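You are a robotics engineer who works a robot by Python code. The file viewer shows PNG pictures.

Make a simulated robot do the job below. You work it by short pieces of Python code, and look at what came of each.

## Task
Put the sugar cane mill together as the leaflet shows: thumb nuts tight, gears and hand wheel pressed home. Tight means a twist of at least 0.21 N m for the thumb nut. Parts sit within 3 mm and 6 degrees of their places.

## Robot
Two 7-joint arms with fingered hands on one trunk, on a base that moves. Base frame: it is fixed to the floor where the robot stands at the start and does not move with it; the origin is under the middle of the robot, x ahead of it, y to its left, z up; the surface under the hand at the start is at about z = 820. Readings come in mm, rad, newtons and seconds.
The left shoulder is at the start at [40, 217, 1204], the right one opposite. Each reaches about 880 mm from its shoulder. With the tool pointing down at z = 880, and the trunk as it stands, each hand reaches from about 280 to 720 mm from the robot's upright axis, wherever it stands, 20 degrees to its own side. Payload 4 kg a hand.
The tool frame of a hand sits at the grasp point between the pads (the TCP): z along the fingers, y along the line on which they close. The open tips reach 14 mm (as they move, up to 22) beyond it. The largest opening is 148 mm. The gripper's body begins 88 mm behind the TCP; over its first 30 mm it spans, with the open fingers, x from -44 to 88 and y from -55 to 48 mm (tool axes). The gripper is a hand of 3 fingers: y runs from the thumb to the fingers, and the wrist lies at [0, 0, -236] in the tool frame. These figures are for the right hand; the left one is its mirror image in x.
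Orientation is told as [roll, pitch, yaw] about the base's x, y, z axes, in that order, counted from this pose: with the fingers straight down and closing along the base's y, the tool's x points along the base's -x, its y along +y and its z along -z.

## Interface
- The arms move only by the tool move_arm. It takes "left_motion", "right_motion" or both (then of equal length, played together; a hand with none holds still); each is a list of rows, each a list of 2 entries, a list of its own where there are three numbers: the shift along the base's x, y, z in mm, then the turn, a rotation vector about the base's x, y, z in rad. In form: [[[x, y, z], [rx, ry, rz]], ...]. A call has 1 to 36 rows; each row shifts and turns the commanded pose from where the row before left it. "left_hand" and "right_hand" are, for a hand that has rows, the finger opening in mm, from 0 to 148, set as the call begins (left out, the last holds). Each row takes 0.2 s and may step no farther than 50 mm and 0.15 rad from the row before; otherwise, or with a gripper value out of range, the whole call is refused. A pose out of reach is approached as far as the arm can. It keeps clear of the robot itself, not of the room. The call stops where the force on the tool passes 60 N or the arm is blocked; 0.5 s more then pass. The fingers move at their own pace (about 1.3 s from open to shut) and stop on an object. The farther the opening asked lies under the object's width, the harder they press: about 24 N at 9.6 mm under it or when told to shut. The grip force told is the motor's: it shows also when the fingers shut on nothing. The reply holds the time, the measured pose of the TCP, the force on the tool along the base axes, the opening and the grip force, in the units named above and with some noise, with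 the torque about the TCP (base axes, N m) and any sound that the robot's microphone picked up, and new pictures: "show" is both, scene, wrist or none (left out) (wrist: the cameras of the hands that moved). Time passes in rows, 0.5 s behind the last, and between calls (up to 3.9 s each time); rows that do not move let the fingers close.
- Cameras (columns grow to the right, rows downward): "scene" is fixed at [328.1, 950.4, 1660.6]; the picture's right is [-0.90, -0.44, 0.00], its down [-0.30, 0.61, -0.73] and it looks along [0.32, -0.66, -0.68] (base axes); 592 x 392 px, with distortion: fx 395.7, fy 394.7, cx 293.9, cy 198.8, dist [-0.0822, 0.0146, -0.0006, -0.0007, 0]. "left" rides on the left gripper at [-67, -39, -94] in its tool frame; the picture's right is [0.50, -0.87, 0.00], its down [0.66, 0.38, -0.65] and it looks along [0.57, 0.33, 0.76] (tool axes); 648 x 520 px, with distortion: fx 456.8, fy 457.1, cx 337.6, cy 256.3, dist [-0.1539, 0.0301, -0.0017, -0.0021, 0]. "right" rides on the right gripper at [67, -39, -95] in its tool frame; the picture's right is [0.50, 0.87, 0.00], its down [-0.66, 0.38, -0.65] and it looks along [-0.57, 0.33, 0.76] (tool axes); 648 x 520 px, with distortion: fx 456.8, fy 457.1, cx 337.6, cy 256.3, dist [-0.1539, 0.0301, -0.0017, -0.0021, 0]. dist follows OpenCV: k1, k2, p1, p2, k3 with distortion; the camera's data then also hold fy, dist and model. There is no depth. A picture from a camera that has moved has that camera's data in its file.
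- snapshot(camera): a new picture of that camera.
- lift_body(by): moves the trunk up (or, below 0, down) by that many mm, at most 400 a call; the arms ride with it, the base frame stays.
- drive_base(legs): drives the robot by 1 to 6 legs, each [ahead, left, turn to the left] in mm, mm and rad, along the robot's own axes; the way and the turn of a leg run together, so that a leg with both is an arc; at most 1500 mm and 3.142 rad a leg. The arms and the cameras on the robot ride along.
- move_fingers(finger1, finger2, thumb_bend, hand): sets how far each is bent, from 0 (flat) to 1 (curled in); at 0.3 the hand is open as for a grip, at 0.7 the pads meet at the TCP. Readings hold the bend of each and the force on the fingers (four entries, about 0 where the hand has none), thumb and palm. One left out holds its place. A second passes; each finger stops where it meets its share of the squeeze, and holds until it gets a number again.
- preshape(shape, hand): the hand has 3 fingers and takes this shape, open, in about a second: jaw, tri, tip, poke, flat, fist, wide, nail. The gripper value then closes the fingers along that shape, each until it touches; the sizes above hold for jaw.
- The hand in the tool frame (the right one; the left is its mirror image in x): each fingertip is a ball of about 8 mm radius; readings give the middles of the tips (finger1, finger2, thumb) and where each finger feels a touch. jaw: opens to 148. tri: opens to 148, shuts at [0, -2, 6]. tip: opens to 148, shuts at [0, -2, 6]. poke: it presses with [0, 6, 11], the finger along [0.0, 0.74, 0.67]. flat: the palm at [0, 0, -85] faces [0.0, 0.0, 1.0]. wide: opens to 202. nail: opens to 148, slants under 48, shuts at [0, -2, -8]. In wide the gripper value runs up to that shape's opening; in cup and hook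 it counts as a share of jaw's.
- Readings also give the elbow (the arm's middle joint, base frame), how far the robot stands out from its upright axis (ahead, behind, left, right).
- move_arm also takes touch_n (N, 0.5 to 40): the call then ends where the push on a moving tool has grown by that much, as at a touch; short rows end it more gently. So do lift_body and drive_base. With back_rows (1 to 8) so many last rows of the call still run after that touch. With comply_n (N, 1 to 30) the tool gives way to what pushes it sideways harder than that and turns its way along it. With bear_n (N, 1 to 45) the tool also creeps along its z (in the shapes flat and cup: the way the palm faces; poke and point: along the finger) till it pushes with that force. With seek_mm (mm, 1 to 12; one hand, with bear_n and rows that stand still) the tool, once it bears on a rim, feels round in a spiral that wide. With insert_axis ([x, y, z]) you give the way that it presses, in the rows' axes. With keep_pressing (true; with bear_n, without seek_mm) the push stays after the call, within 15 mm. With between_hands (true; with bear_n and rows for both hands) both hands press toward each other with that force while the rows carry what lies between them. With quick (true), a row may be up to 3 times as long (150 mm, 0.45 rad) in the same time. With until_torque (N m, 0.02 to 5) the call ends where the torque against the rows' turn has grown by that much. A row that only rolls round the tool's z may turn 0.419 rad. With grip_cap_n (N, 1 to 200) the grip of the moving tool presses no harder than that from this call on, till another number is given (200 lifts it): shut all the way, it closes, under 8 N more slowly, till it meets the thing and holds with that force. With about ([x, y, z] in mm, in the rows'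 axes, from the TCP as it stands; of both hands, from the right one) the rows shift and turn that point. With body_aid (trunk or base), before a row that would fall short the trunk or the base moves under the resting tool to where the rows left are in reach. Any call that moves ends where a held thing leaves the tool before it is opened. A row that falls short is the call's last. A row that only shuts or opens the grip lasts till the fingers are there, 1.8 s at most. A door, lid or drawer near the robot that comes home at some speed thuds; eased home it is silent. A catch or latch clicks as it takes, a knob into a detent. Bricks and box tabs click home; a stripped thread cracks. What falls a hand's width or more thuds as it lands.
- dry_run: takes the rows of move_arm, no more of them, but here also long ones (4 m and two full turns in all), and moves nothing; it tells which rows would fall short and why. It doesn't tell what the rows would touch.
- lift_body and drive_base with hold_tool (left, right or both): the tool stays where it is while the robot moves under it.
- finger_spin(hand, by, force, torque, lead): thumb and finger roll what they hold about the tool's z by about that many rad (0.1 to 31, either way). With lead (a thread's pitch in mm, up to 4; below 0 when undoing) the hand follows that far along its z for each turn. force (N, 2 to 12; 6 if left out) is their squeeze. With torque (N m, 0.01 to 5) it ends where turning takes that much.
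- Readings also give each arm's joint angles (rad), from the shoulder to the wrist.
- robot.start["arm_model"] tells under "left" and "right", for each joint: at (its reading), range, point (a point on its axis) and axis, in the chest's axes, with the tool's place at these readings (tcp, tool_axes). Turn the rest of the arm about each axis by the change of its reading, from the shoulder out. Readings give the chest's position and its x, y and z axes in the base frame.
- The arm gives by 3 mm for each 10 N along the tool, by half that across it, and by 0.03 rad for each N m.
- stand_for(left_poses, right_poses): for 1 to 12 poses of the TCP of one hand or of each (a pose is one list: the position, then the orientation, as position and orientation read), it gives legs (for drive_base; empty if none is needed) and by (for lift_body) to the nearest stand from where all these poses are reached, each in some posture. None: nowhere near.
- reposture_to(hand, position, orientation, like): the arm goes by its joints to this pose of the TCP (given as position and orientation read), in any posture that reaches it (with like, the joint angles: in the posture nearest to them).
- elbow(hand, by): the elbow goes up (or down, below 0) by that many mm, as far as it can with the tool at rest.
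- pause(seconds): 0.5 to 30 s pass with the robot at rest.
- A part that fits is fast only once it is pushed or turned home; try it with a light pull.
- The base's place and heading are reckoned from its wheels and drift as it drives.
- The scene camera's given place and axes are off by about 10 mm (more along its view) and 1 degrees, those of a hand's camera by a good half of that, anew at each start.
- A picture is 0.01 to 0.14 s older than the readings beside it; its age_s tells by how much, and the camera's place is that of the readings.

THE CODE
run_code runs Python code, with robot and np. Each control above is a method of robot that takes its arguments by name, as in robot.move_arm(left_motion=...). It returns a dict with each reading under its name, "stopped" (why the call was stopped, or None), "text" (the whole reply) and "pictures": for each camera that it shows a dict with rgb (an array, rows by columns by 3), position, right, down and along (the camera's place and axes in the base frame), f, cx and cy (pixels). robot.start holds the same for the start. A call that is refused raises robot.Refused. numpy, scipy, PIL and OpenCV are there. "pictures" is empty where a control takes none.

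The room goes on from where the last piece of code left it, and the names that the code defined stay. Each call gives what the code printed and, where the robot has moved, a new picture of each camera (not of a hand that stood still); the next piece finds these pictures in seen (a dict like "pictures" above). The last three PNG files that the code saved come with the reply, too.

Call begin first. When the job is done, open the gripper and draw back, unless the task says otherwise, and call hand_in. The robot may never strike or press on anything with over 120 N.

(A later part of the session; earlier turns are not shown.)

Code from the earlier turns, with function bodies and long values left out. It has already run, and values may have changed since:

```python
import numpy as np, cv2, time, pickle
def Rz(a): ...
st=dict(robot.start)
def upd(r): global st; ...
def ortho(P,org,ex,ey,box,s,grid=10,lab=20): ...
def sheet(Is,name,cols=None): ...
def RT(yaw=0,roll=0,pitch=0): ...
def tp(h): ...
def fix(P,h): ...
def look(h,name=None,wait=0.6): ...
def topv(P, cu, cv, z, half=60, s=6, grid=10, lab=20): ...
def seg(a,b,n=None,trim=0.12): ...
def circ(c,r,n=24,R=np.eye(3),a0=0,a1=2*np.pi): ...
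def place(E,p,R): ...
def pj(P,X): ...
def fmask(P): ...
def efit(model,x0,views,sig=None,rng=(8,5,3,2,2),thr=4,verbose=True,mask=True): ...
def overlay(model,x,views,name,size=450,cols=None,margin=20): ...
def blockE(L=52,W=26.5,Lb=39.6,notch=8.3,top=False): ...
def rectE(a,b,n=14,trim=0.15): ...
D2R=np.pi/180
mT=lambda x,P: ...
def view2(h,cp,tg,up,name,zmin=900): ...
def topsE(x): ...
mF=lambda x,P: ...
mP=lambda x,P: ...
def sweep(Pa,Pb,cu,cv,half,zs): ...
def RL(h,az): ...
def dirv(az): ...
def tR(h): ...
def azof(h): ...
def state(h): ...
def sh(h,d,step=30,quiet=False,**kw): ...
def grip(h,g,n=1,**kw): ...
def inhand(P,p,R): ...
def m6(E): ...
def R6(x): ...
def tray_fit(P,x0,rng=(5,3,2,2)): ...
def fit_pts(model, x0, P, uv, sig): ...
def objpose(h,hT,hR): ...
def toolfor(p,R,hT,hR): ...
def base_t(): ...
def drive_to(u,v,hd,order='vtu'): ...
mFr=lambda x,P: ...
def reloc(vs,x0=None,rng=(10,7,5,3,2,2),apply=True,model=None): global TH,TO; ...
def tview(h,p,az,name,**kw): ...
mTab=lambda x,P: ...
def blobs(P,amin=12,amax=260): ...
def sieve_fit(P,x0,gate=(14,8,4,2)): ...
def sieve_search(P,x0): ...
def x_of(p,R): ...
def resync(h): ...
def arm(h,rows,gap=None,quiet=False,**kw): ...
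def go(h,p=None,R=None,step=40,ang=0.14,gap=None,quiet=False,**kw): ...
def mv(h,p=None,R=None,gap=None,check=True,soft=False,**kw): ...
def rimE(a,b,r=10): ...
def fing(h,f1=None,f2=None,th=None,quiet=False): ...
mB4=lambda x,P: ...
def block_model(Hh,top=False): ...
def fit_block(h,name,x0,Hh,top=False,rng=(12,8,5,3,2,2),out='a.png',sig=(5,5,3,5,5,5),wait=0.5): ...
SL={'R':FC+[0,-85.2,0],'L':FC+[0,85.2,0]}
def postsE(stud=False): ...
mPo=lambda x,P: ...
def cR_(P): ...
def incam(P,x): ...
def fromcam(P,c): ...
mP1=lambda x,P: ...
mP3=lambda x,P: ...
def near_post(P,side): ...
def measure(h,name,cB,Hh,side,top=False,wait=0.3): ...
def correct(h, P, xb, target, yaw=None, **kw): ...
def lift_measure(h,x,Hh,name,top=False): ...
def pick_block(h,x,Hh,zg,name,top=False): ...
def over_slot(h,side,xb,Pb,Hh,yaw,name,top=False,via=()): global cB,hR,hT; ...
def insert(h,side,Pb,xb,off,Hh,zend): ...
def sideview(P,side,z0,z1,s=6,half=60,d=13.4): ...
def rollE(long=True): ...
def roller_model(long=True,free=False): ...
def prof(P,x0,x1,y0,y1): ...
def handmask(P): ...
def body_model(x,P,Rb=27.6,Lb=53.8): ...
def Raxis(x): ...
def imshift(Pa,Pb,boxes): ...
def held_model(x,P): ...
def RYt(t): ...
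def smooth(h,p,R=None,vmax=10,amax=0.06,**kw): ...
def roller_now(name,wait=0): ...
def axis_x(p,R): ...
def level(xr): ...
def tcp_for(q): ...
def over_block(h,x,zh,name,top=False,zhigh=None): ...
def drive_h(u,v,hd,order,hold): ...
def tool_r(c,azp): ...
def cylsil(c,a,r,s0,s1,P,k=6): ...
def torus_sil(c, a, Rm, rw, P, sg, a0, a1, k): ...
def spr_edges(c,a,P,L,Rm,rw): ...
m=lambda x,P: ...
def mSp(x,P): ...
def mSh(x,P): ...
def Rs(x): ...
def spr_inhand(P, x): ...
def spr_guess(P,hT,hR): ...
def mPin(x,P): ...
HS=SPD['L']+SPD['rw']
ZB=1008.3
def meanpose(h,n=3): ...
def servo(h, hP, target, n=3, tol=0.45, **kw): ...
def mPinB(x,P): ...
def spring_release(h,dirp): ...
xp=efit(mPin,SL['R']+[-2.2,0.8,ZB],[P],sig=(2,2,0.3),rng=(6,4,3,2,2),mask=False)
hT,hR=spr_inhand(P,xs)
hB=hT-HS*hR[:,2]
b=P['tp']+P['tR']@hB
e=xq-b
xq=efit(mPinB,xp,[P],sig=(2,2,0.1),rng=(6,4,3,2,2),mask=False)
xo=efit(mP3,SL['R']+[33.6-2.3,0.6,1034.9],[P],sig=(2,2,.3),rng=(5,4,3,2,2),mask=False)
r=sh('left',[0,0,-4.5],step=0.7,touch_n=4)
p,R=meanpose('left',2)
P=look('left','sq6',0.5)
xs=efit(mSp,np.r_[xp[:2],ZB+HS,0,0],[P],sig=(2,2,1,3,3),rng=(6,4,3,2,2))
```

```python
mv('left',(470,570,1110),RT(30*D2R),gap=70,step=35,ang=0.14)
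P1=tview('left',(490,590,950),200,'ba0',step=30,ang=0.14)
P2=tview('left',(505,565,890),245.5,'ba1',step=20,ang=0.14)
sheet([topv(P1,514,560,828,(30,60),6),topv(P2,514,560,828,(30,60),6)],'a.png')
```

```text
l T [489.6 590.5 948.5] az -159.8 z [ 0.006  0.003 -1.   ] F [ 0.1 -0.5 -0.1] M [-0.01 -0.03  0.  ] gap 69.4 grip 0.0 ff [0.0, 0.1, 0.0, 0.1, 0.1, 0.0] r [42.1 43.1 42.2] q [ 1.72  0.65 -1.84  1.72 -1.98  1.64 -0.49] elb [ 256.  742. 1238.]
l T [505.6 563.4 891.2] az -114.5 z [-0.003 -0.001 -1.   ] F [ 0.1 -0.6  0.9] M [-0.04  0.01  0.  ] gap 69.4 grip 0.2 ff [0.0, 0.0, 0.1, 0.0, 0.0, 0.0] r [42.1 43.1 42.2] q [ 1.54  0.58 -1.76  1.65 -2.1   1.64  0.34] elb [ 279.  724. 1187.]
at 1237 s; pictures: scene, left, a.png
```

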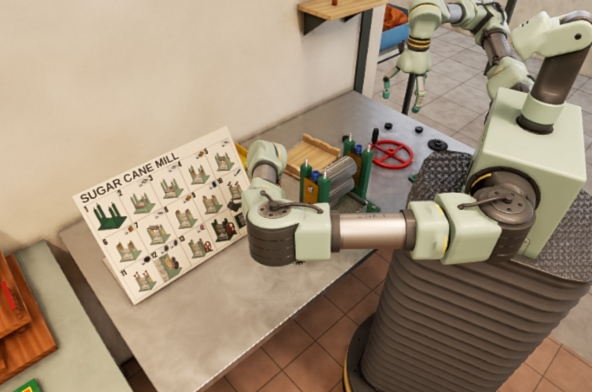

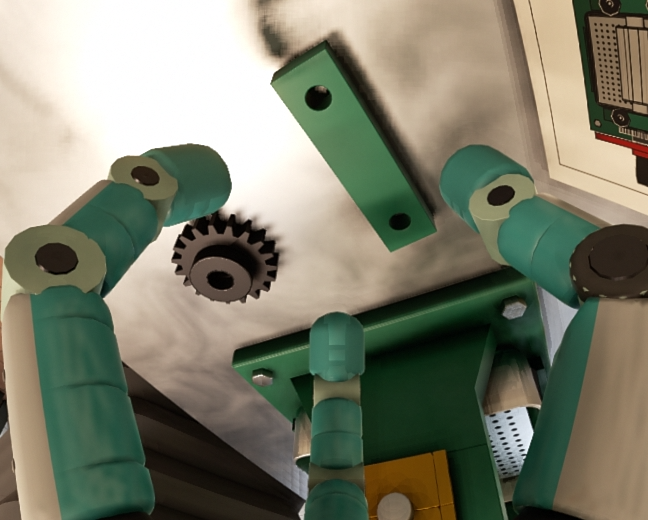

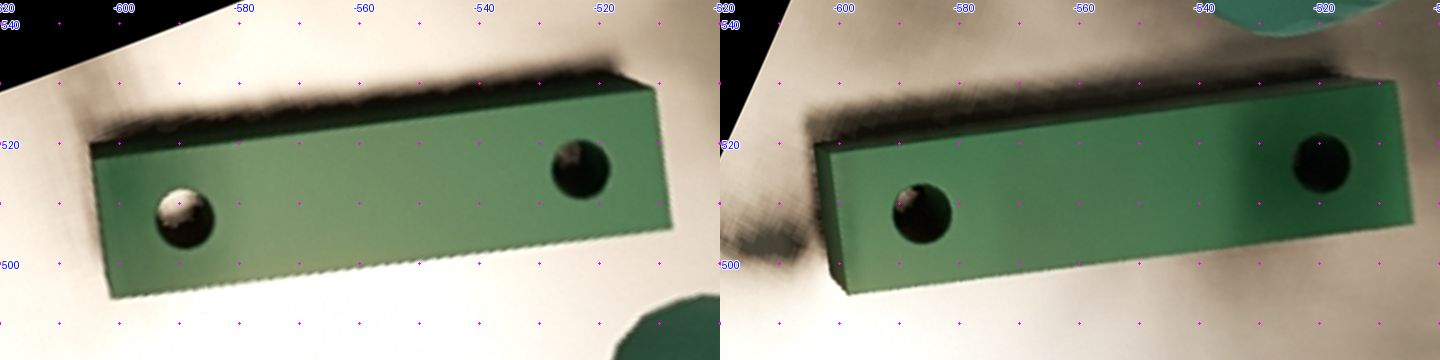

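```python
def bar_edges(p,R,P,Lh,Wh,T,s,r,vert=True):
    c=(P['position']-p)@R; sx=np.sign(c[0]); sy=np.sign(c[1])
    E=[seg([-Lh,Wh,0],[Lh,Wh,0],16,0.05),seg([-Lh,-Wh,0],[Lh,-Wh,0],16,0.05),seg([Lh,-Wh,0],[Lh,Wh,0],8),seg([-Lh,-Wh,0],[-Lh,Wh,0],8),circ([s,0,0],r,16),circ([-s,0,0],r,16)]
    if vert:
        if abs(c[0])>Lh+5: E.append(seg([sx*Lh,-Wh,-T],[sx*Lh,Wh,-T],8))
        if abs(c[1])>Wh+5: E.append(seg([-Lh,sy*Wh,-T],[Lh,sy*Wh,-T],12))
    return place(np.vstack(E),p,R)
m=lambda x,P: bar_edges(np.array([x[0],x[1],x[2]]),Rz(x[3]*D2R),P,*x[4:],vert=False) if False else bar_edges(np.array([x[0],x[1],x[2]]),Rz(x[3]*D2R),P,x[4],x[5],10,x[6],x[7],vert=False)
y=efit(m,[512,556,831,97.2,46.5,11.7,33,4.8],[P1,P2],sig=(3,3,3,2,2,1,1,.5),rng=(10,6,4,3,2,2)); print(y)
overlay(m,y,[P1,P2],'a.png',600,margin=20)
c=np.array([y[0],y[1],820])+y[4]*dirv(y[3])
ortho(P2,c,dirv(y[3]+90),[0,0,1],(-20,-8,20,22),16,grid=2,lab=4).save('b.png')
```

```text
fit [514.42 558.83 838.59  97.17  44.53  11.19  31.42   4.6 ] n [72, 79] med 0.22 sd [0.06 0.12 0.25 0.05 0.07 0.03 0.06 0.03]
[514.418 558.825 838.587  97.165  44.533  11.189  31.423   4.602]
at 1237 s; pictures: a.png, b.png
```

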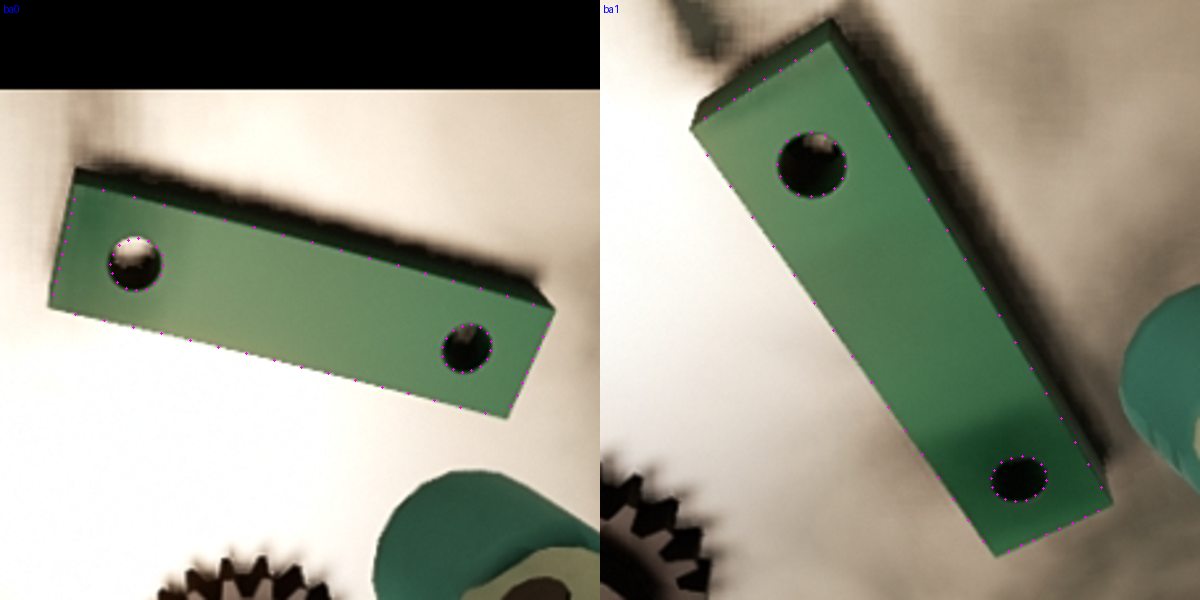

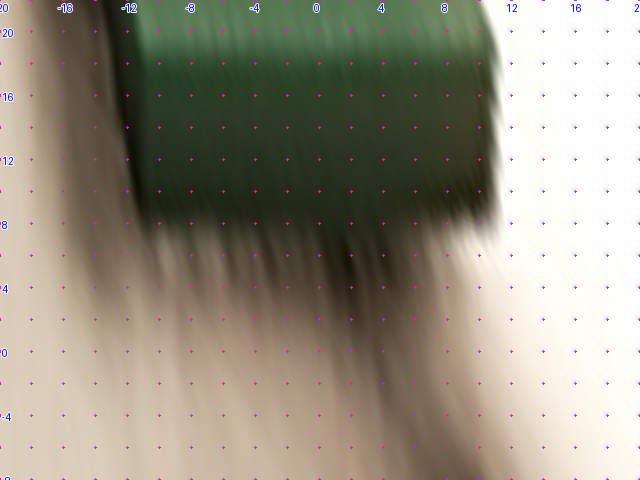

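```python
BD=(46.9,11.8,10.,33.,4.85)
mBar4=lambda x,P: bar_edges(np.array(x[:3]),Rz(x[3]*D2R),P,*BD,vert=False)
mBar=lambda x,P: bar_edges(np.array(x[:3]),R6(x),P,*BD,vert=False)
def over_bar(h,x,name,zh=870):
    psi=x[3]; p=np.r_[x[:2],0]+13.5*dirv(psi+90)
    fing(h,0.64,0.64,0.50,quiet=True)
    mv(h,p+[0,0,zh],RT(psi*D2R),step=15); state(h)
    P=look(h,name); x=efit(mBar4,x,[P],sig=[5,5,1,5],rng=(14,8,5,3,2)); overlay(mBar4,x,[P],'a.png',700,margin=40); return x
x=efit(mBar4,[512.5,554,830.5,97.2],[P2],sig=[5,5,1,5],rng=(10,6,4,3,2))
x=over_bar('left',x,'ba2'); print(x)
def grip_bar(h,x,name):
    psi=x[3]; p=np.r_[x[:2],0]+13.5*dirv(psi+90)
    mv(h,p+[0,0,846],RT(psi*D2R),step=8)
    r=mv(h,p+[0,0,831],step=1.5,touch_n=2.5,soft=True); state(h)
    sh(h,-2.5*dirv(psi+90),step=1.5,quiet=True)
    fing(h,th=0.67); upd(robot.pause(seconds=0.5)); state(h)
    P=look(h,name+'a',0); tips=np.array(st[h+'_fingertips']); yc=((tips[0,1]+tips[1,1])/2+tips[2,1])/2
    d=(np.r_[x[:2],0]-tp(h))@dirv(psi)
    xa=efit(mBar,[*(tp(h)+yc*dirv(psi+90)+d*dirv(psi))[:2],x[2],psi,0,0],[P],sig=(5,5,1,5,1,1),rng=(12,8,5,3,2,2)); overlay(mBar,xa,[P],'b.png',700,margin=30)
    return xa,P
xa,Pa=grip_bar('left',x,'ba3')
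```

```text
fit [512.93 554.31 830.44  97.13] n [79] med 0.03 sd [0.04 0.08 0.16 0.06]
l T [499.1 550.3 870.7] az -113.1 z [-0.001  0.008 -1.   ] F [ 0.3  0.4 -0.6] M [0.01 0.   0.03] gap 41.8 grip 0.1 ff [0.0, 0.0, 0.1, 0.0, 0.0, 0.0] r [18.  19.4 45. ] q [ 1.5   0.56 -1.76  1.68 -2.14  1.61  0.43] elb [ 281.  721. 1173.]
fit [513.45 554.07 829.91  97.16] n [80] med 0.19 sd [0.03 0.06 0.12 0.06]
[513.452 554.071 829.908  97.163]
STOP stopped in row 10 (left hand): the force on the tool changed by as much as was asked; the commanded pose now lies on the
l T [500.4 553.2 835.1] az -112.6 z [ 0.002 -0.002 -1.   ] F [ 0.6 -0.2  1.2] M [0.   0.   0.02] gap 41.8 grip 0.4 ff [0.4, 0.5, 0.1, 0.1, 0.0, 0.1] r [18.7 18.3 45. ] q [ 1.43  0.56 -1.77  1.64 -2.17  1.55  0.45] elb [ 283.  715. 1150.]
l T [504.  553.1 837.1] az -112.6 z [ 0.002 -0.002 -1.   ] F [ 1.9 -0.4  4.3] M [-0.01  0.06 -0.01] gap 23.0 grip 22.0 ff [10.3, 10.9, 0.0, 0.1, 23.1, 0.0] r [22.2 21.8 19.5] q [ 1.44  0.55 -1.77  1.62 -2.16  1.56  0.43] elb [ 286.  714. 1150.]
   bend [0.62, 0.62, 0.67] tips [[-17.2, 14.1, 7.7], [16.1, 14.7, 7.9], [0.2, -19.5, 7.2]] [[-16.3, 9.2, 6.7], [17.2, 9.6, 8.4], [-0.3, -13.7, 8.2]]
l T [504.  553.2 837.1] az -112.6 z [-0.     0.001 -1.   ] F [ 2.4 -0.1  4.4] M [ 0.    0.04 -0.02] gap 22.4 grip 22.9 ff [10.9, 11.0, 0.0, 0.0, 23.9, 0.0] r [21.8 21.8 19.5] q [ 1.44  0.55 -1.77  1.62 -2.16  1.56  0.43] elb [ 286.  714. 1150.]
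fit [505.16 554.01 829.92  97.34  -0.22  -1.  ] n [76] med 0.23 sd [0.09 0.14 0.26 0.1  0.24 0.38]
at 1246 s; pictures: scene, left, a.png, b.png
```

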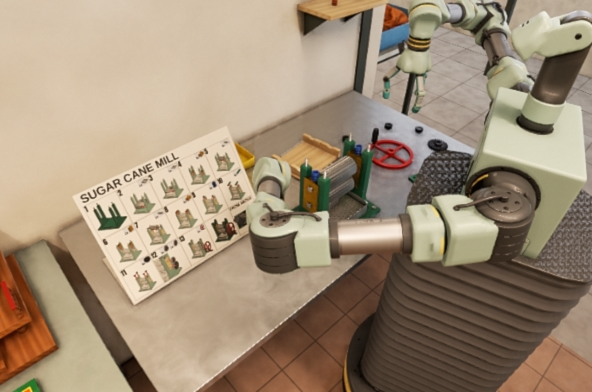

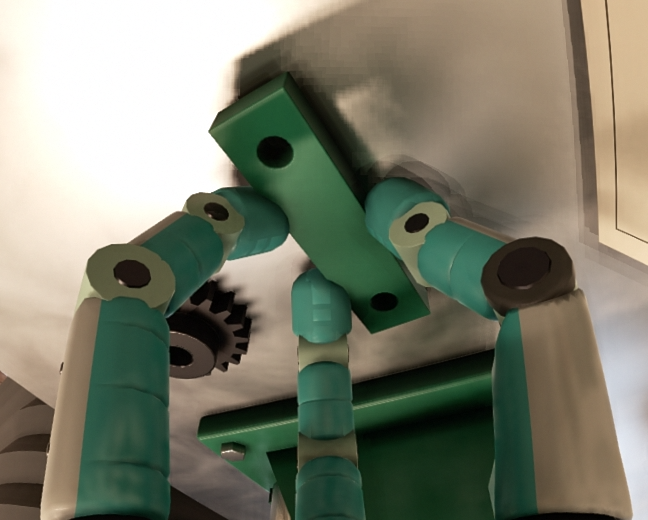

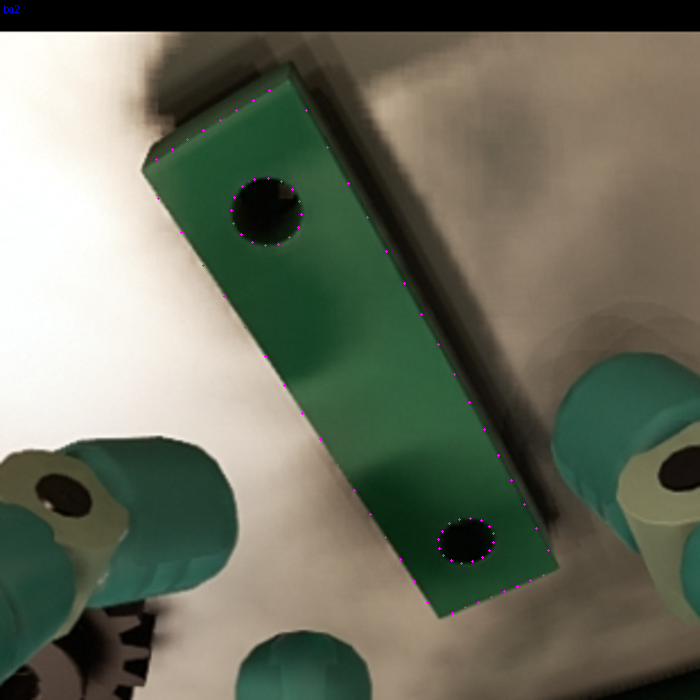

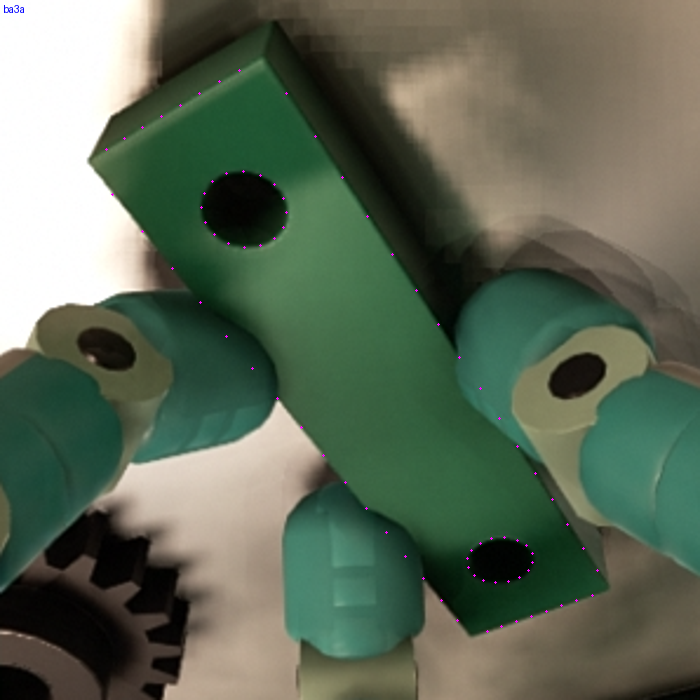

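```python
cB=incam(Pa,xa)
sh('left',[0,0,14],step=3)
def bar_now(h,name,cB,wait=0.5,out='a.png'):
    P=look(h,name,wait); x=efit(mBar,fromcam(P,cB),[P],sig=(5,5,3,5,5,5),rng=(10,6,4,3,2,2))
    if out: overlay(mBar,x,[P],out,700,margin=30)
    print('  in tool',inhand(P,x[:3],R6(x))[0].round(2),st[h+'_fingertips'],st[h+'_finger forces']); return P,x
P,xb=bar_now('left','ba4',cB,0.5,'b.png'); cB=incam(P,xb)
P,xb=bar_now('left','ba5',cB,5); cB=incam(P,xb); print(st['left_touch'])
```

```text
l T [502.4 554.5 848.7] az -112.7 z [-0.004  0.    -1.   ] F [-0.3  0.7 -1.5] M [0.01 0.02 0.  ] gap 22.9 grip 22.7 ff [10.7, 11.5, 0.1, 0.0, 22.0, 0.1] r [23.1 22.7 19.5] q [ 1.46  0.55 -1.77  1.64 -2.15  1.58  0.43] elb [ 283.  717. 1159.]
    {'left_touch': [[-17.8, 9.9, 7.3], [16.9, 10.2, 8.1], [0.1, -14.4, 9.1]], 'stops so far': 1}
fit [502.39 554.15 840.44  97.37  -0.9   -2.91] n [76] med 0.25 sd [0.1  0.15 0.29 0.11 0.27 0.41]
  in tool [0.39 0.1  8.36] [[-17.1, 15.6, 7.4], [16.8, 15.3, 8.1], [0.2, -19.5, 7.2]] [10.7, 11.5, 0.0, 0.1, 22.1, 0.0]
fit [502.37 554.05 840.26  97.37  -0.96  -2.84] n [76] med 0.24 sd [0.1  0.15 0.29 0.11 0.27 0.41]
  in tool [0.49 0.13 8.44] [[-17.1, 15.6, 7.4], [16.8, 15.3, 8.1], [0.2, -19.5, 7.2]] [10.7, 11.5, 0.1, 0.1, 22.0, 0.0]
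[[-17.4, 9.7, 8.1], [16.5, 10.1, 8.1], [0.1, -14.5, 9.1]]
at 1253 s; pictures: scene, left, b.png, a.png
```

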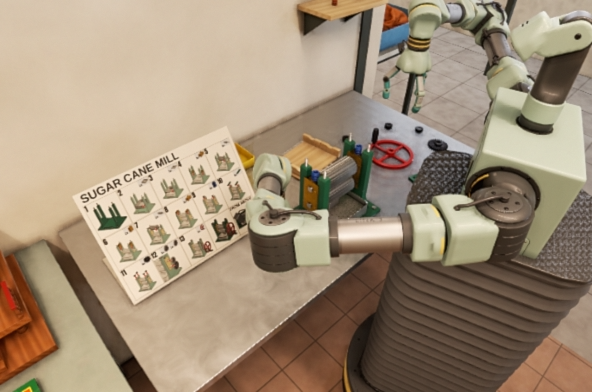

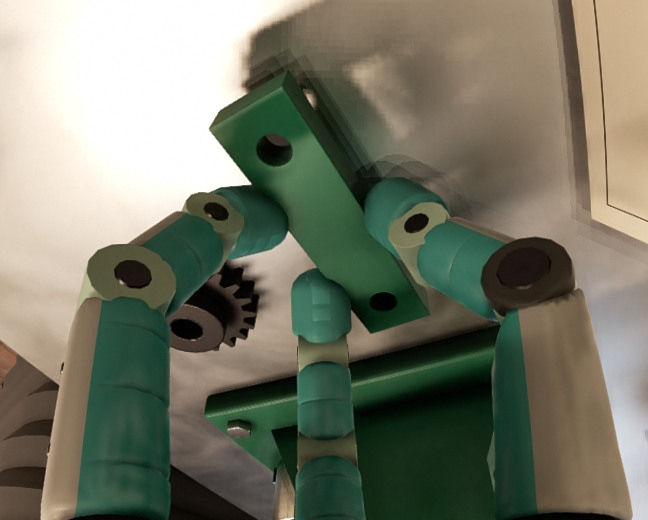

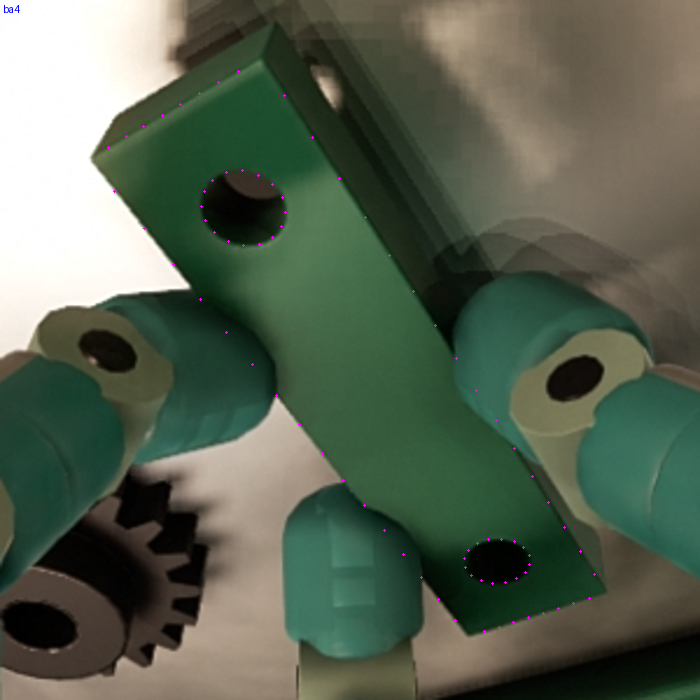

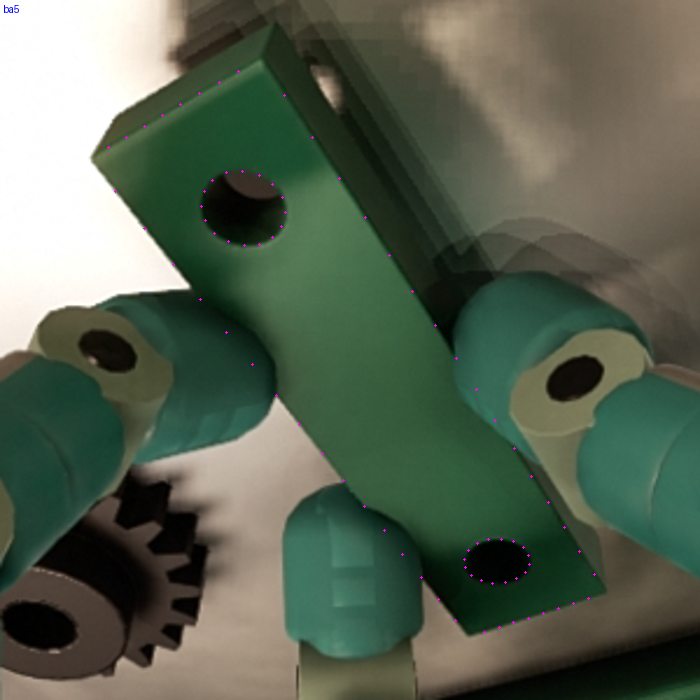

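```python
hT,hR=inhand(P,xb[:3],R6(xb))
smooth('left',(485,570,980),vmax=22)
p,R=toolfor(np.array([478.5,540,1085]),Rz(40*D2R),hT,hR); smooth('left',p,R,vmax=22,amax=0.1)
p,R=toolfor(SL['L']+[-2,26,1078],Rz(0),hT,hR); smooth('left',p,R,vmax=15,amax=0.1); state('left')
P,xb=bar_now('left','ba6',cB,0.6,'b.png'); cB=incam(P,xb)
sheet([topv(P,513,431,1056.5,14,20,grid=2,lab=4),topv(P,447,431,1056.5,14,20,grid=2,lab=4)],'a.png')
```

```text
l T [ 478.1  456.6 1086.2] az 149.9 z [ 0.025  0.051 -0.998] F [ 0.3  0.4 -1.4] M [ 0.02 -0.02 -0.01] gap 22.9 grip 21.8 ff [10.8, 11.4, 0.1, 0.0, 22.1, 0.0] r [23.1 21.7 17.8] q [ 2.    0.4  -1.75  1.82 -1.81  1.81 -1.12] elb [ 295.  669. 1341.]
fit [ 479.93  455.39 1079.01   -0.4    -0.99   -0.43] n [78] med 0.21 sd [0.13 0.13 0.29 0.12 0.41 0.23]
  in tool [-1.66 -1.34  6.97] [[-17.1, 15.6, 7.4], [15.7, 15.0, 8.3], [0.1, -17.8, 8.7]] [10.6, 11.4, 0.0, 0.0, 22.1, 0.1]
at 1262 s; pictures: scene, left, b.png, a.png
```

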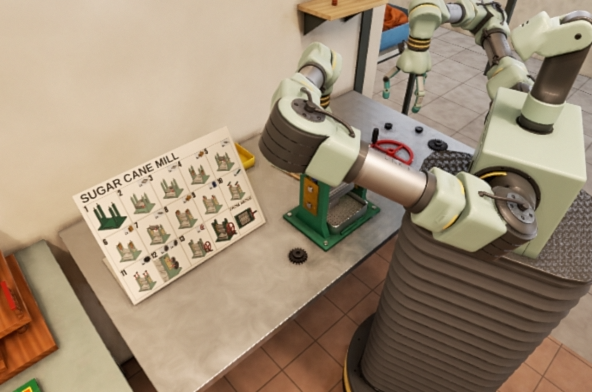

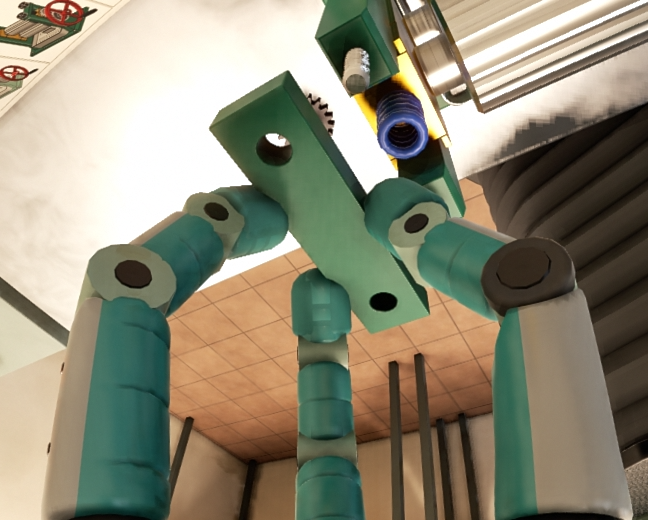

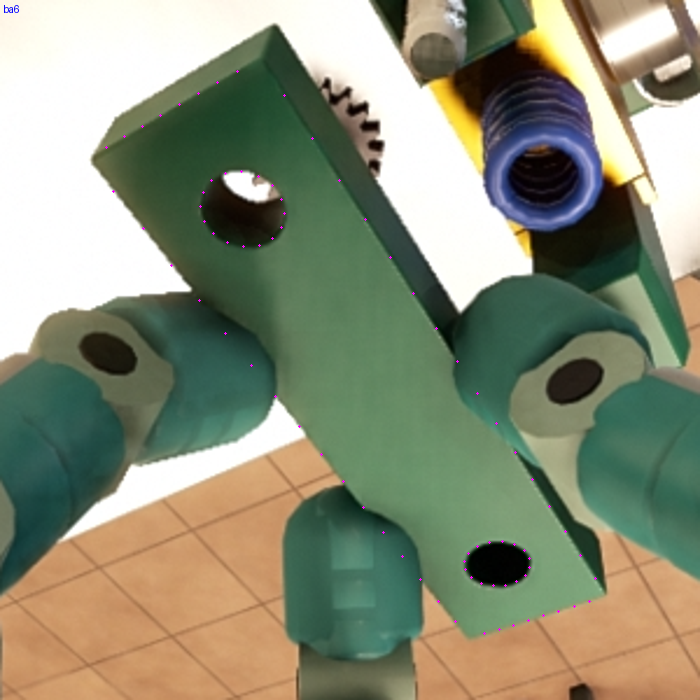

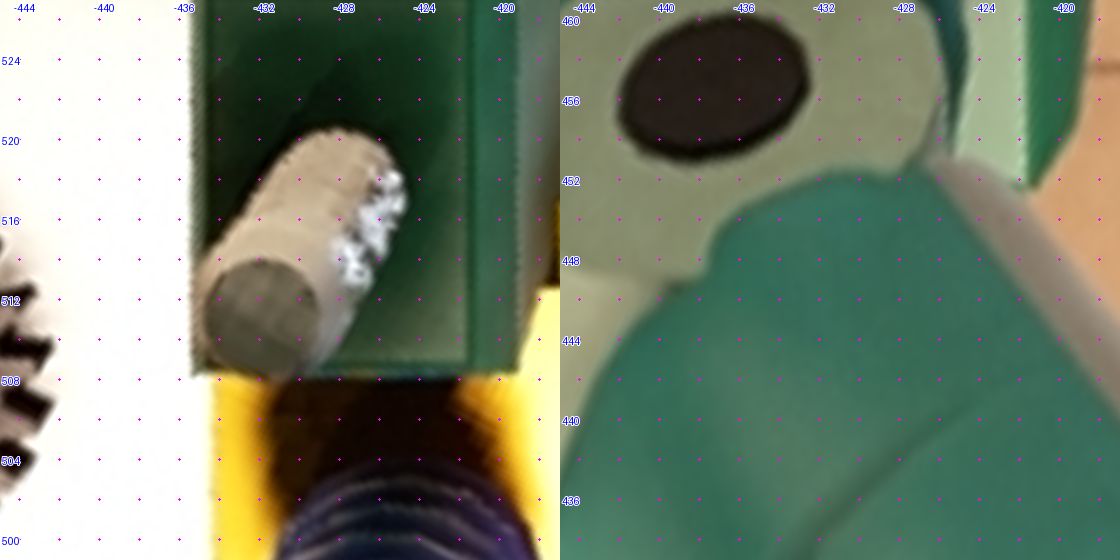

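```python
hT,hR=inhand(P,xb[:3],R6(xb))
r=correct('left',P,xb,[478.1,432.2,1074],yaw=0,step=6,k=1.0); 
P,xb=bar_now('left','ba7',cB,0.6,'b.png')
sh('left',[0.7*(478.1-xb[0]),0.7*(432.2-xb[1]),-3],step=1.5,quiet=True)
r=sh('left',[0,0,-12],step=0.8,touch_n=2.5); print(r['stopped'])
P,xb=bar_now('left','ba8',cB,0.6,'a.png')
```

```text
fit [ 478.24  432.84 1074.84    0.11    0.26    0.04] n [76] med 0.21 sd [0.14 0.14 0.29 0.12 0.42 0.24]
  in tool [-0.52 -1.16  7.91] [[-17.1, 15.6, 7.4], [15.7, 15.0, 8.3], [0.1, -17.8, 8.7]] [10.7, 11.4, 0.0, 0.0, 22.1, 0.0]
l T [ 477.1  432.4 1067.6] az 150.3 z [ 0.017  0.068 -0.998] F [-0.4  0.  -1.8] M [ 0.03  0.03 -0.02] gap 22.9 grip 22.1 ff [10.6, 11.4, 0.0, 0.0, 22.3, 0.1] r [23.1 21.7 17.8] q [ 1.97  0.33 -1.76  1.83 -1.83  1.79 -1.03] elb [ 317.  648. 1332.]
    {'left_touch': [[-17.1, 10.1, 7.2], [16.2, 10.2, 7.2], [0.1, -14.1, 7.8]], 'stops so far': 1}
None
fit [ 478.03  431.97 1060.25    0.03    0.27    0.04] n [78] med 0.24 sd [0.14 0.14 0.29 0.12 0.43 0.24]
  in tool [-0.85 -0.89  7.12] [[-17.1, 15.6, 7.4], [15.7, 15.0, 8.3], [0.1, -17.8, 8.7]] [10.7, 11.4, 0.0, 0.0, 22.3, 0.0]
at 1269 s; pictures: scene, left, b.png, a.png
```

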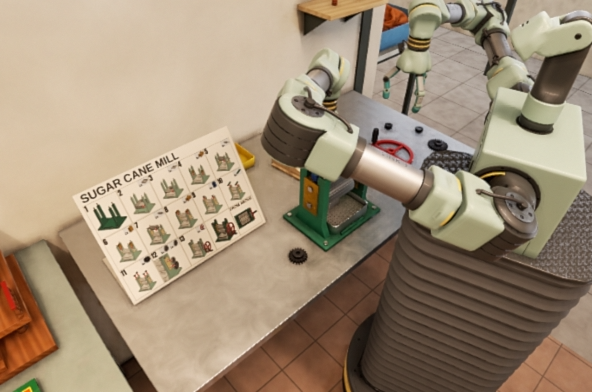

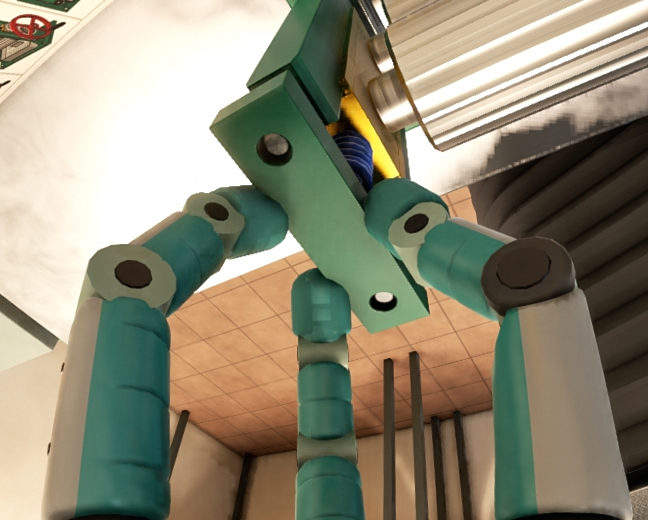

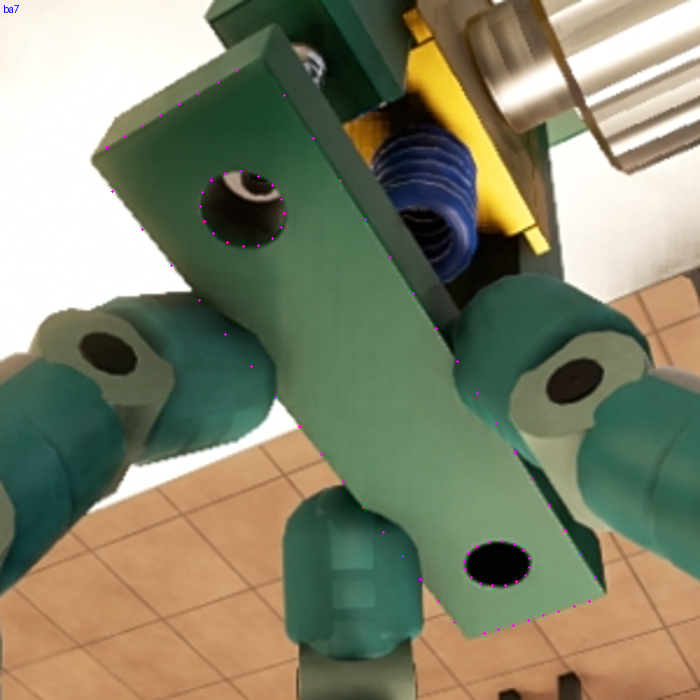

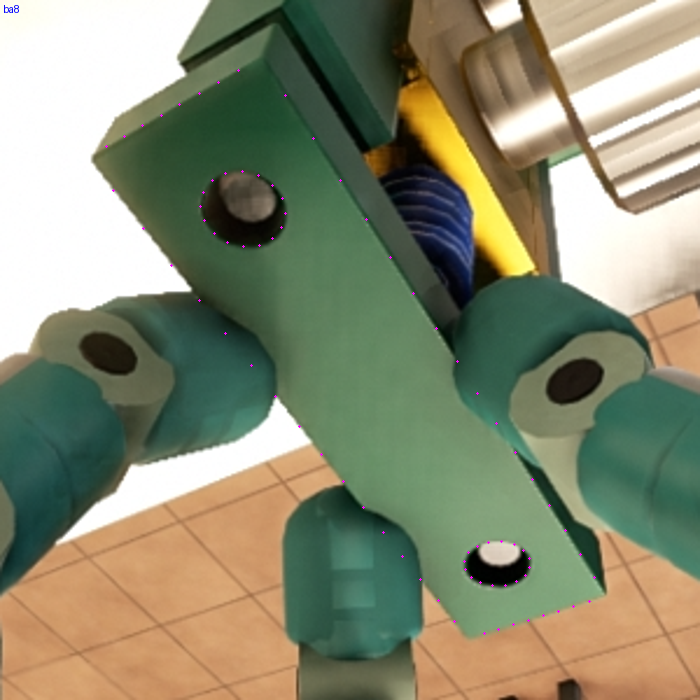

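```python
r=sh('left',[0,0,-19],step=1,touch_n=4); print(r['stopped'])
P,xb=bar_now('left','ba9',cB,0.6,None)
if xb[2]<1048:
    fing('left',0.62,0.62,0.62); fing('left',0.56,0.56,0.54)
    sh('left',[0,0,45],step=6,touch_n=4)
    P=look('left','ba10',0.5); x=efit(mBar,[478.1,432.2,1045,0,0,0],[P],sig=(3,3,2,2,2,2),rng=(6,4,3,2,2)); overlay(mBar,x,[P],'a.png',700,margin=30)
```

```text
l T [ 477.2  433.3 1053.8] az 150.3 z [ 0.017  0.068 -0.998] F [ 0.1 -1.8 -0.9] M [-0.   -0.02 -0.04] gap 22.8 grip 23.3 ff [10.9, 11.9, 0.0, 0.0, 24.0, 0.0] r [23.1 23.1 17.8] q [ 1.94  0.34 -1.77  1.84 -1.85  1.77 -1.01] elb [ 319.  652. 1324.]
    {'left_touch': [[-16.6, 10.2, 6.8], [17.3, 10.2, 8.0], [-0.3, -13.7, 8.2]], 'stops so far': 1, 'stopped in row 18 (left hand)': "the force on the tool changed by as much as was asked; the commanded pose now lies on the row's line, as far along as the tool got"}
stopped in row 18 (left hand): the force on the tool changed by as much as was asked; the commanded pose now lies on the row's line, as far along as the tool got
fit [ 478.16  432.99 1046.01    0.03   -0.05   -0.14] n [71] med 0.28 sd [0.16 0.16 0.34 0.14 0.48 0.29]
  in tool [-0.81 -0.85  7.87] [[-17.1, 15.6, 7.4], [16.5, 16.1, 8.2], [0.1, -17.8, 8.7]] [10.7, 11.6, 0.0, 0.0, 24.1, 0.0]
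l T [ 475.5  436.7 1052.8] az 150.6 z [ 0.017  0.073 -0.997] F [-0.1  7.5  0.6] M [ 0.04 -0.01 -0.02] gap 31.3 grip 3.9 ff [3.4, 3.9, 0.0, 0.1, 0.0, 0.1] r [25.5 26.9 28.3] q [ 1.94  0.34 -1.77  1.84 -1.85  1.78 -1.  ] elb [ 319.  652. 1324.]
   bend [0.6, 0.6, 0.6] tips [[-22.5, 11.9, 7.5], [24.0, 12.1, 7.4], [-0.4, -28.3, 6.6]] [[-22.9, 4.8, 7.2], [24.5, 6.1, 5.5], None]
l T [ 476.8  433.1 1052.2] az 150.3 z [ 0.015  0.07  -0.997] F [-1.   2.1  0.6] M [ 0.01 -0.02 -0.01] gap 44.9 grip 0.7 ff [0.5, 1.4, 0.0, 0.0, 0.0, 0.0] r [33.  27.6 36.8] q [ 1.94  0.33 -1.77  1.84 -1.85  1.77 -1.  ] elb [ 317.  653. 1324.]
   bend [0.57, 0.6, 0.54] tips [[-28.6, 16.4, 7.5], [23.0, 15.3, 5.7], [-0.2, -36.8, 6.2]] [[-27.7, 8.6, 6.7], [22.6, 9.6, 5.8], None]
l T [ 478.   433.3 1062.4] az 150.3 z [ 0.015  0.07  -0.997] F [-0.2  0.7  0.2] M [ 0.02 -0.    0.  ] gap 46.2 grip 0.1 ff [0.1, 0.0, 0.0, 0.0, 0.0, 0.0] r [33.  33.1 36.8] q [ 1.96  0.33 -1.76  1.83 -1.83  1.78 -1.02] elb [ 316.  649. 1329.]
    {'stops so far': 1, 'stopped in row 4 (left hand)': 'the held thing left the tool; the commanded pose is now the measured one'}
fit [ 478.04  431.3  1045.73    0.07   -0.57    0.08] n [73] med 0.23 sd [0.16 0.15 0.36 0.14 0.48 0.31]
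at 1278 s; pictures: scene, left, a.png
```

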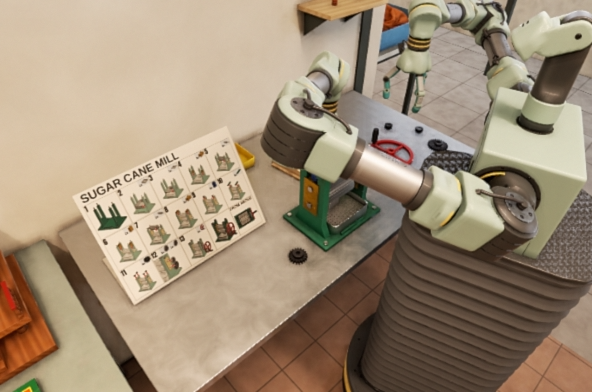

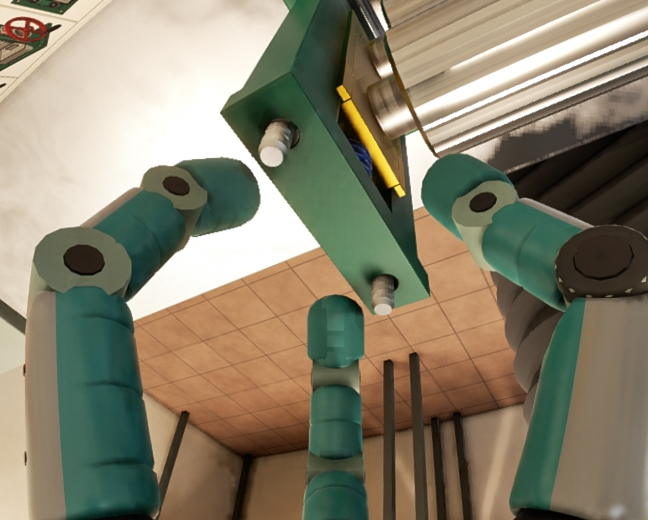

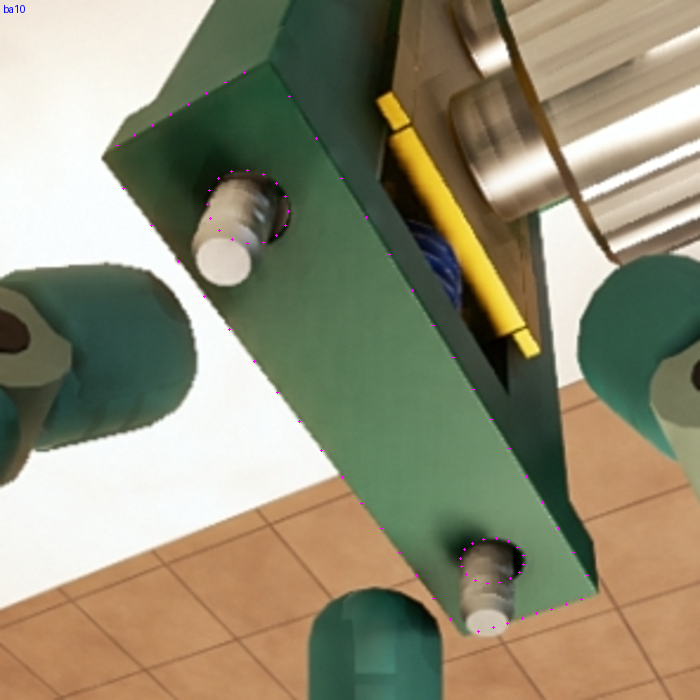

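```python
sh('left',[0,0,50],step=10)
mv('left',(470,560,1115),RL('left',200),gap=148,step=30,ang=0.14)
mv('left',(480,590,1040),RL('left',-100),step=30,ang=0.14); P=look('left','Ls2',0.8)
sideview(P,'L',960,1075,7).save('b.png')
P=tview('right',(440,-20,950),150,'bb0',gap=70,step=30,ang=0.14)
topv(P,410,-10,830,70,5).save('a.png')
```

```text
l T [ 475.3  432.5 1111.2] az 150.3 z [ 0.015  0.07  -0.997] F [-0.7  0.3 -0.6] M [0.   0.02 0.  ] gap 46.8 grip 0.0 ff [0.0, 0.0, 0.0, 0.0, 0.0, 0.0] r [33.7 33.6 36.8] q [ 2.05  0.33 -1.74  1.78 -1.77  1.86 -1.11] elb [ 304.  641. 1361.]
    {'stops so far': 1}
Traceback (most recent call last):
  File "code176", line 5, in <module>
    P=tview('right',(440,-20,950),150,'bb0',gap=70,step=30,ang=0.14)
  File "code47", line 4, in tview
    mv(h,p,RL(h,az),**kw); P=look(h,name,0.6); state(h); return P
    ~~^^^^^^^^^^^^^^^^^^^
  File "code55", line 36, in mv
    if 'every row' not in t: raise RuntimeError(t)
                             ^^^^^^^^^^^^^^^^^^^^^
RuntimeError: right hand would fall short: row 4 (row 4: joint 4 at its end (1 is at the shoulder); short by 23.0 mm and 0.0 rad; the last pose is in reach with the trunk moved by 50.0 mm; with body_aid the robot looks for a place from which the rows are in reach)
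right fingertips at the last pose, as now bent (base frame): [[377.0, -237.0, 944.0], [364.0, -139.0, 944.0], [456.0, -177.0, 944.0]]
at 1285 s; pictures: scene, left, b.png
```

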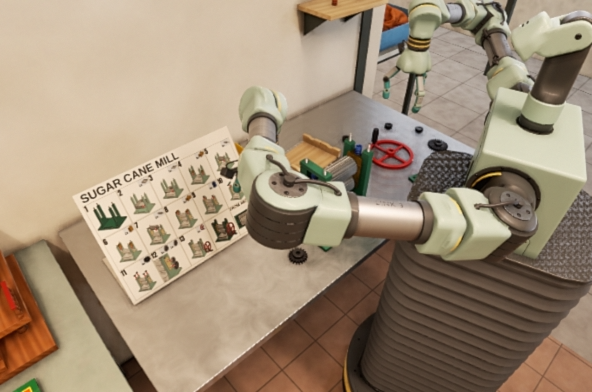

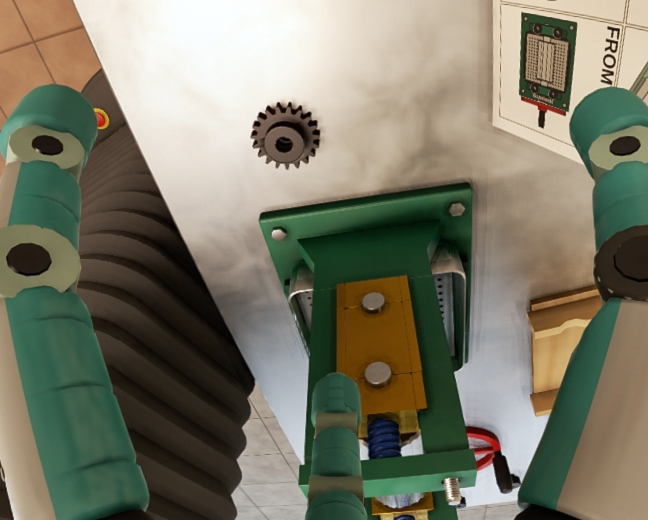

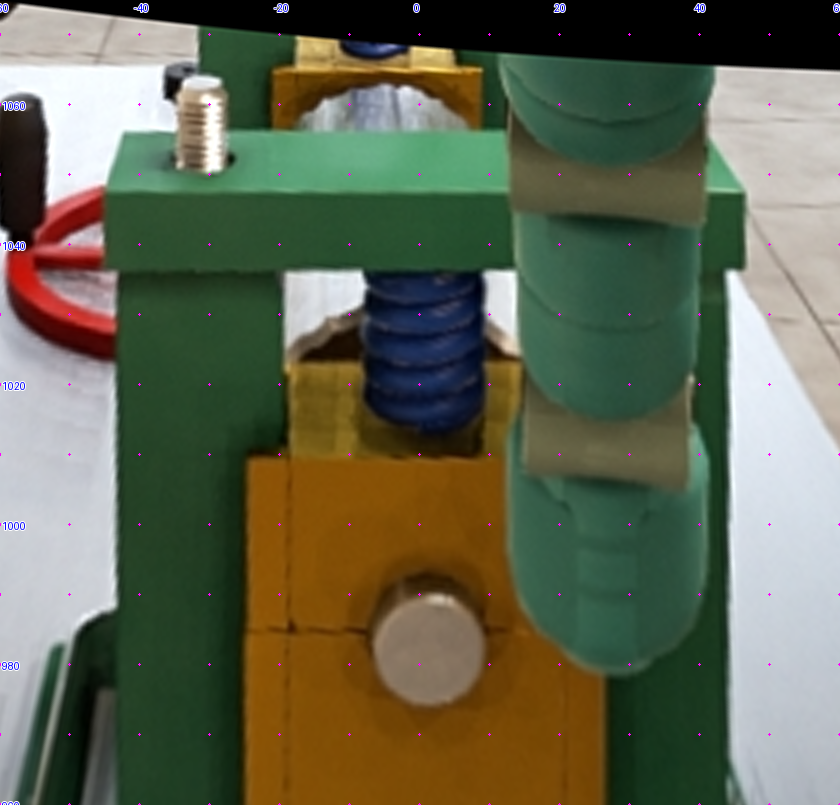

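```python
mv('left',(430,680,1000),RL('left',-150),step=30,ang=0.14)
r=upd(robot.lift_body(by=130)); resync('left'); resync('right'); state('left'); state('right'); print(st['trunk travel left (down, up)'],st['chest position'])
P=tview('right',(460,-30,920),150,'bb0',gap=70,step=30,ang=0.14)
topv(P,410,-10,830,70,5).save('a.png')
```

```text
l T [ 429.9  679.3 1127.9] az -150.1 z [ 0.  0. -1.] F [0.7 0.3 0.5] M [ 0.01 -0.01  0.01] gap 146.7 grip 0.1 ff [0.0, 0.0, 0.0, 0.0, 0.0, 0.0] r [81.7 81.9 82.5] q [ 1.87  0.91 -1.9   1.8  -1.95  1.74 -0.55] elb [ 169.  785. 1395.]
r T [ 481.2   58.3 1238.1] az 149.8 z [-0.001  0.003 -1.   ] F [ 0.4 -0.7 -0.4] M [0.01 0.02 0.01] gap 99.3 grip 0.0 ff [0.1, 0.0, 0.0, 0.0, 0.0, 0.0] r [57.3 57.7 56.5] q [ 2.18  1.17 -1.74  2.3  -1.85  2.11  0.24] elb [ 426. -214. 1427.]
[-501.0, 5.0] [160.9, 188.3, 1329.5]
r T [461.3 -28.2 921.3] az 149.8 z [ 0.001  0.004 -1.   ] F [-0.1  0.5  0.4] M [-0.04 -0.02 -0.01] gap 69.2 grip 0.0 ff [0.0, 0.0, 0.0, 0.0, 0.1, 0.1] r [43.3 43.1 43.3] q [ 1.39  1.39 -2.09  2.28 -2.45  1.27  0.51] elb [ 387. -260. 1301.]
at 1294 s; pictures: scene, right, left, a.png
```

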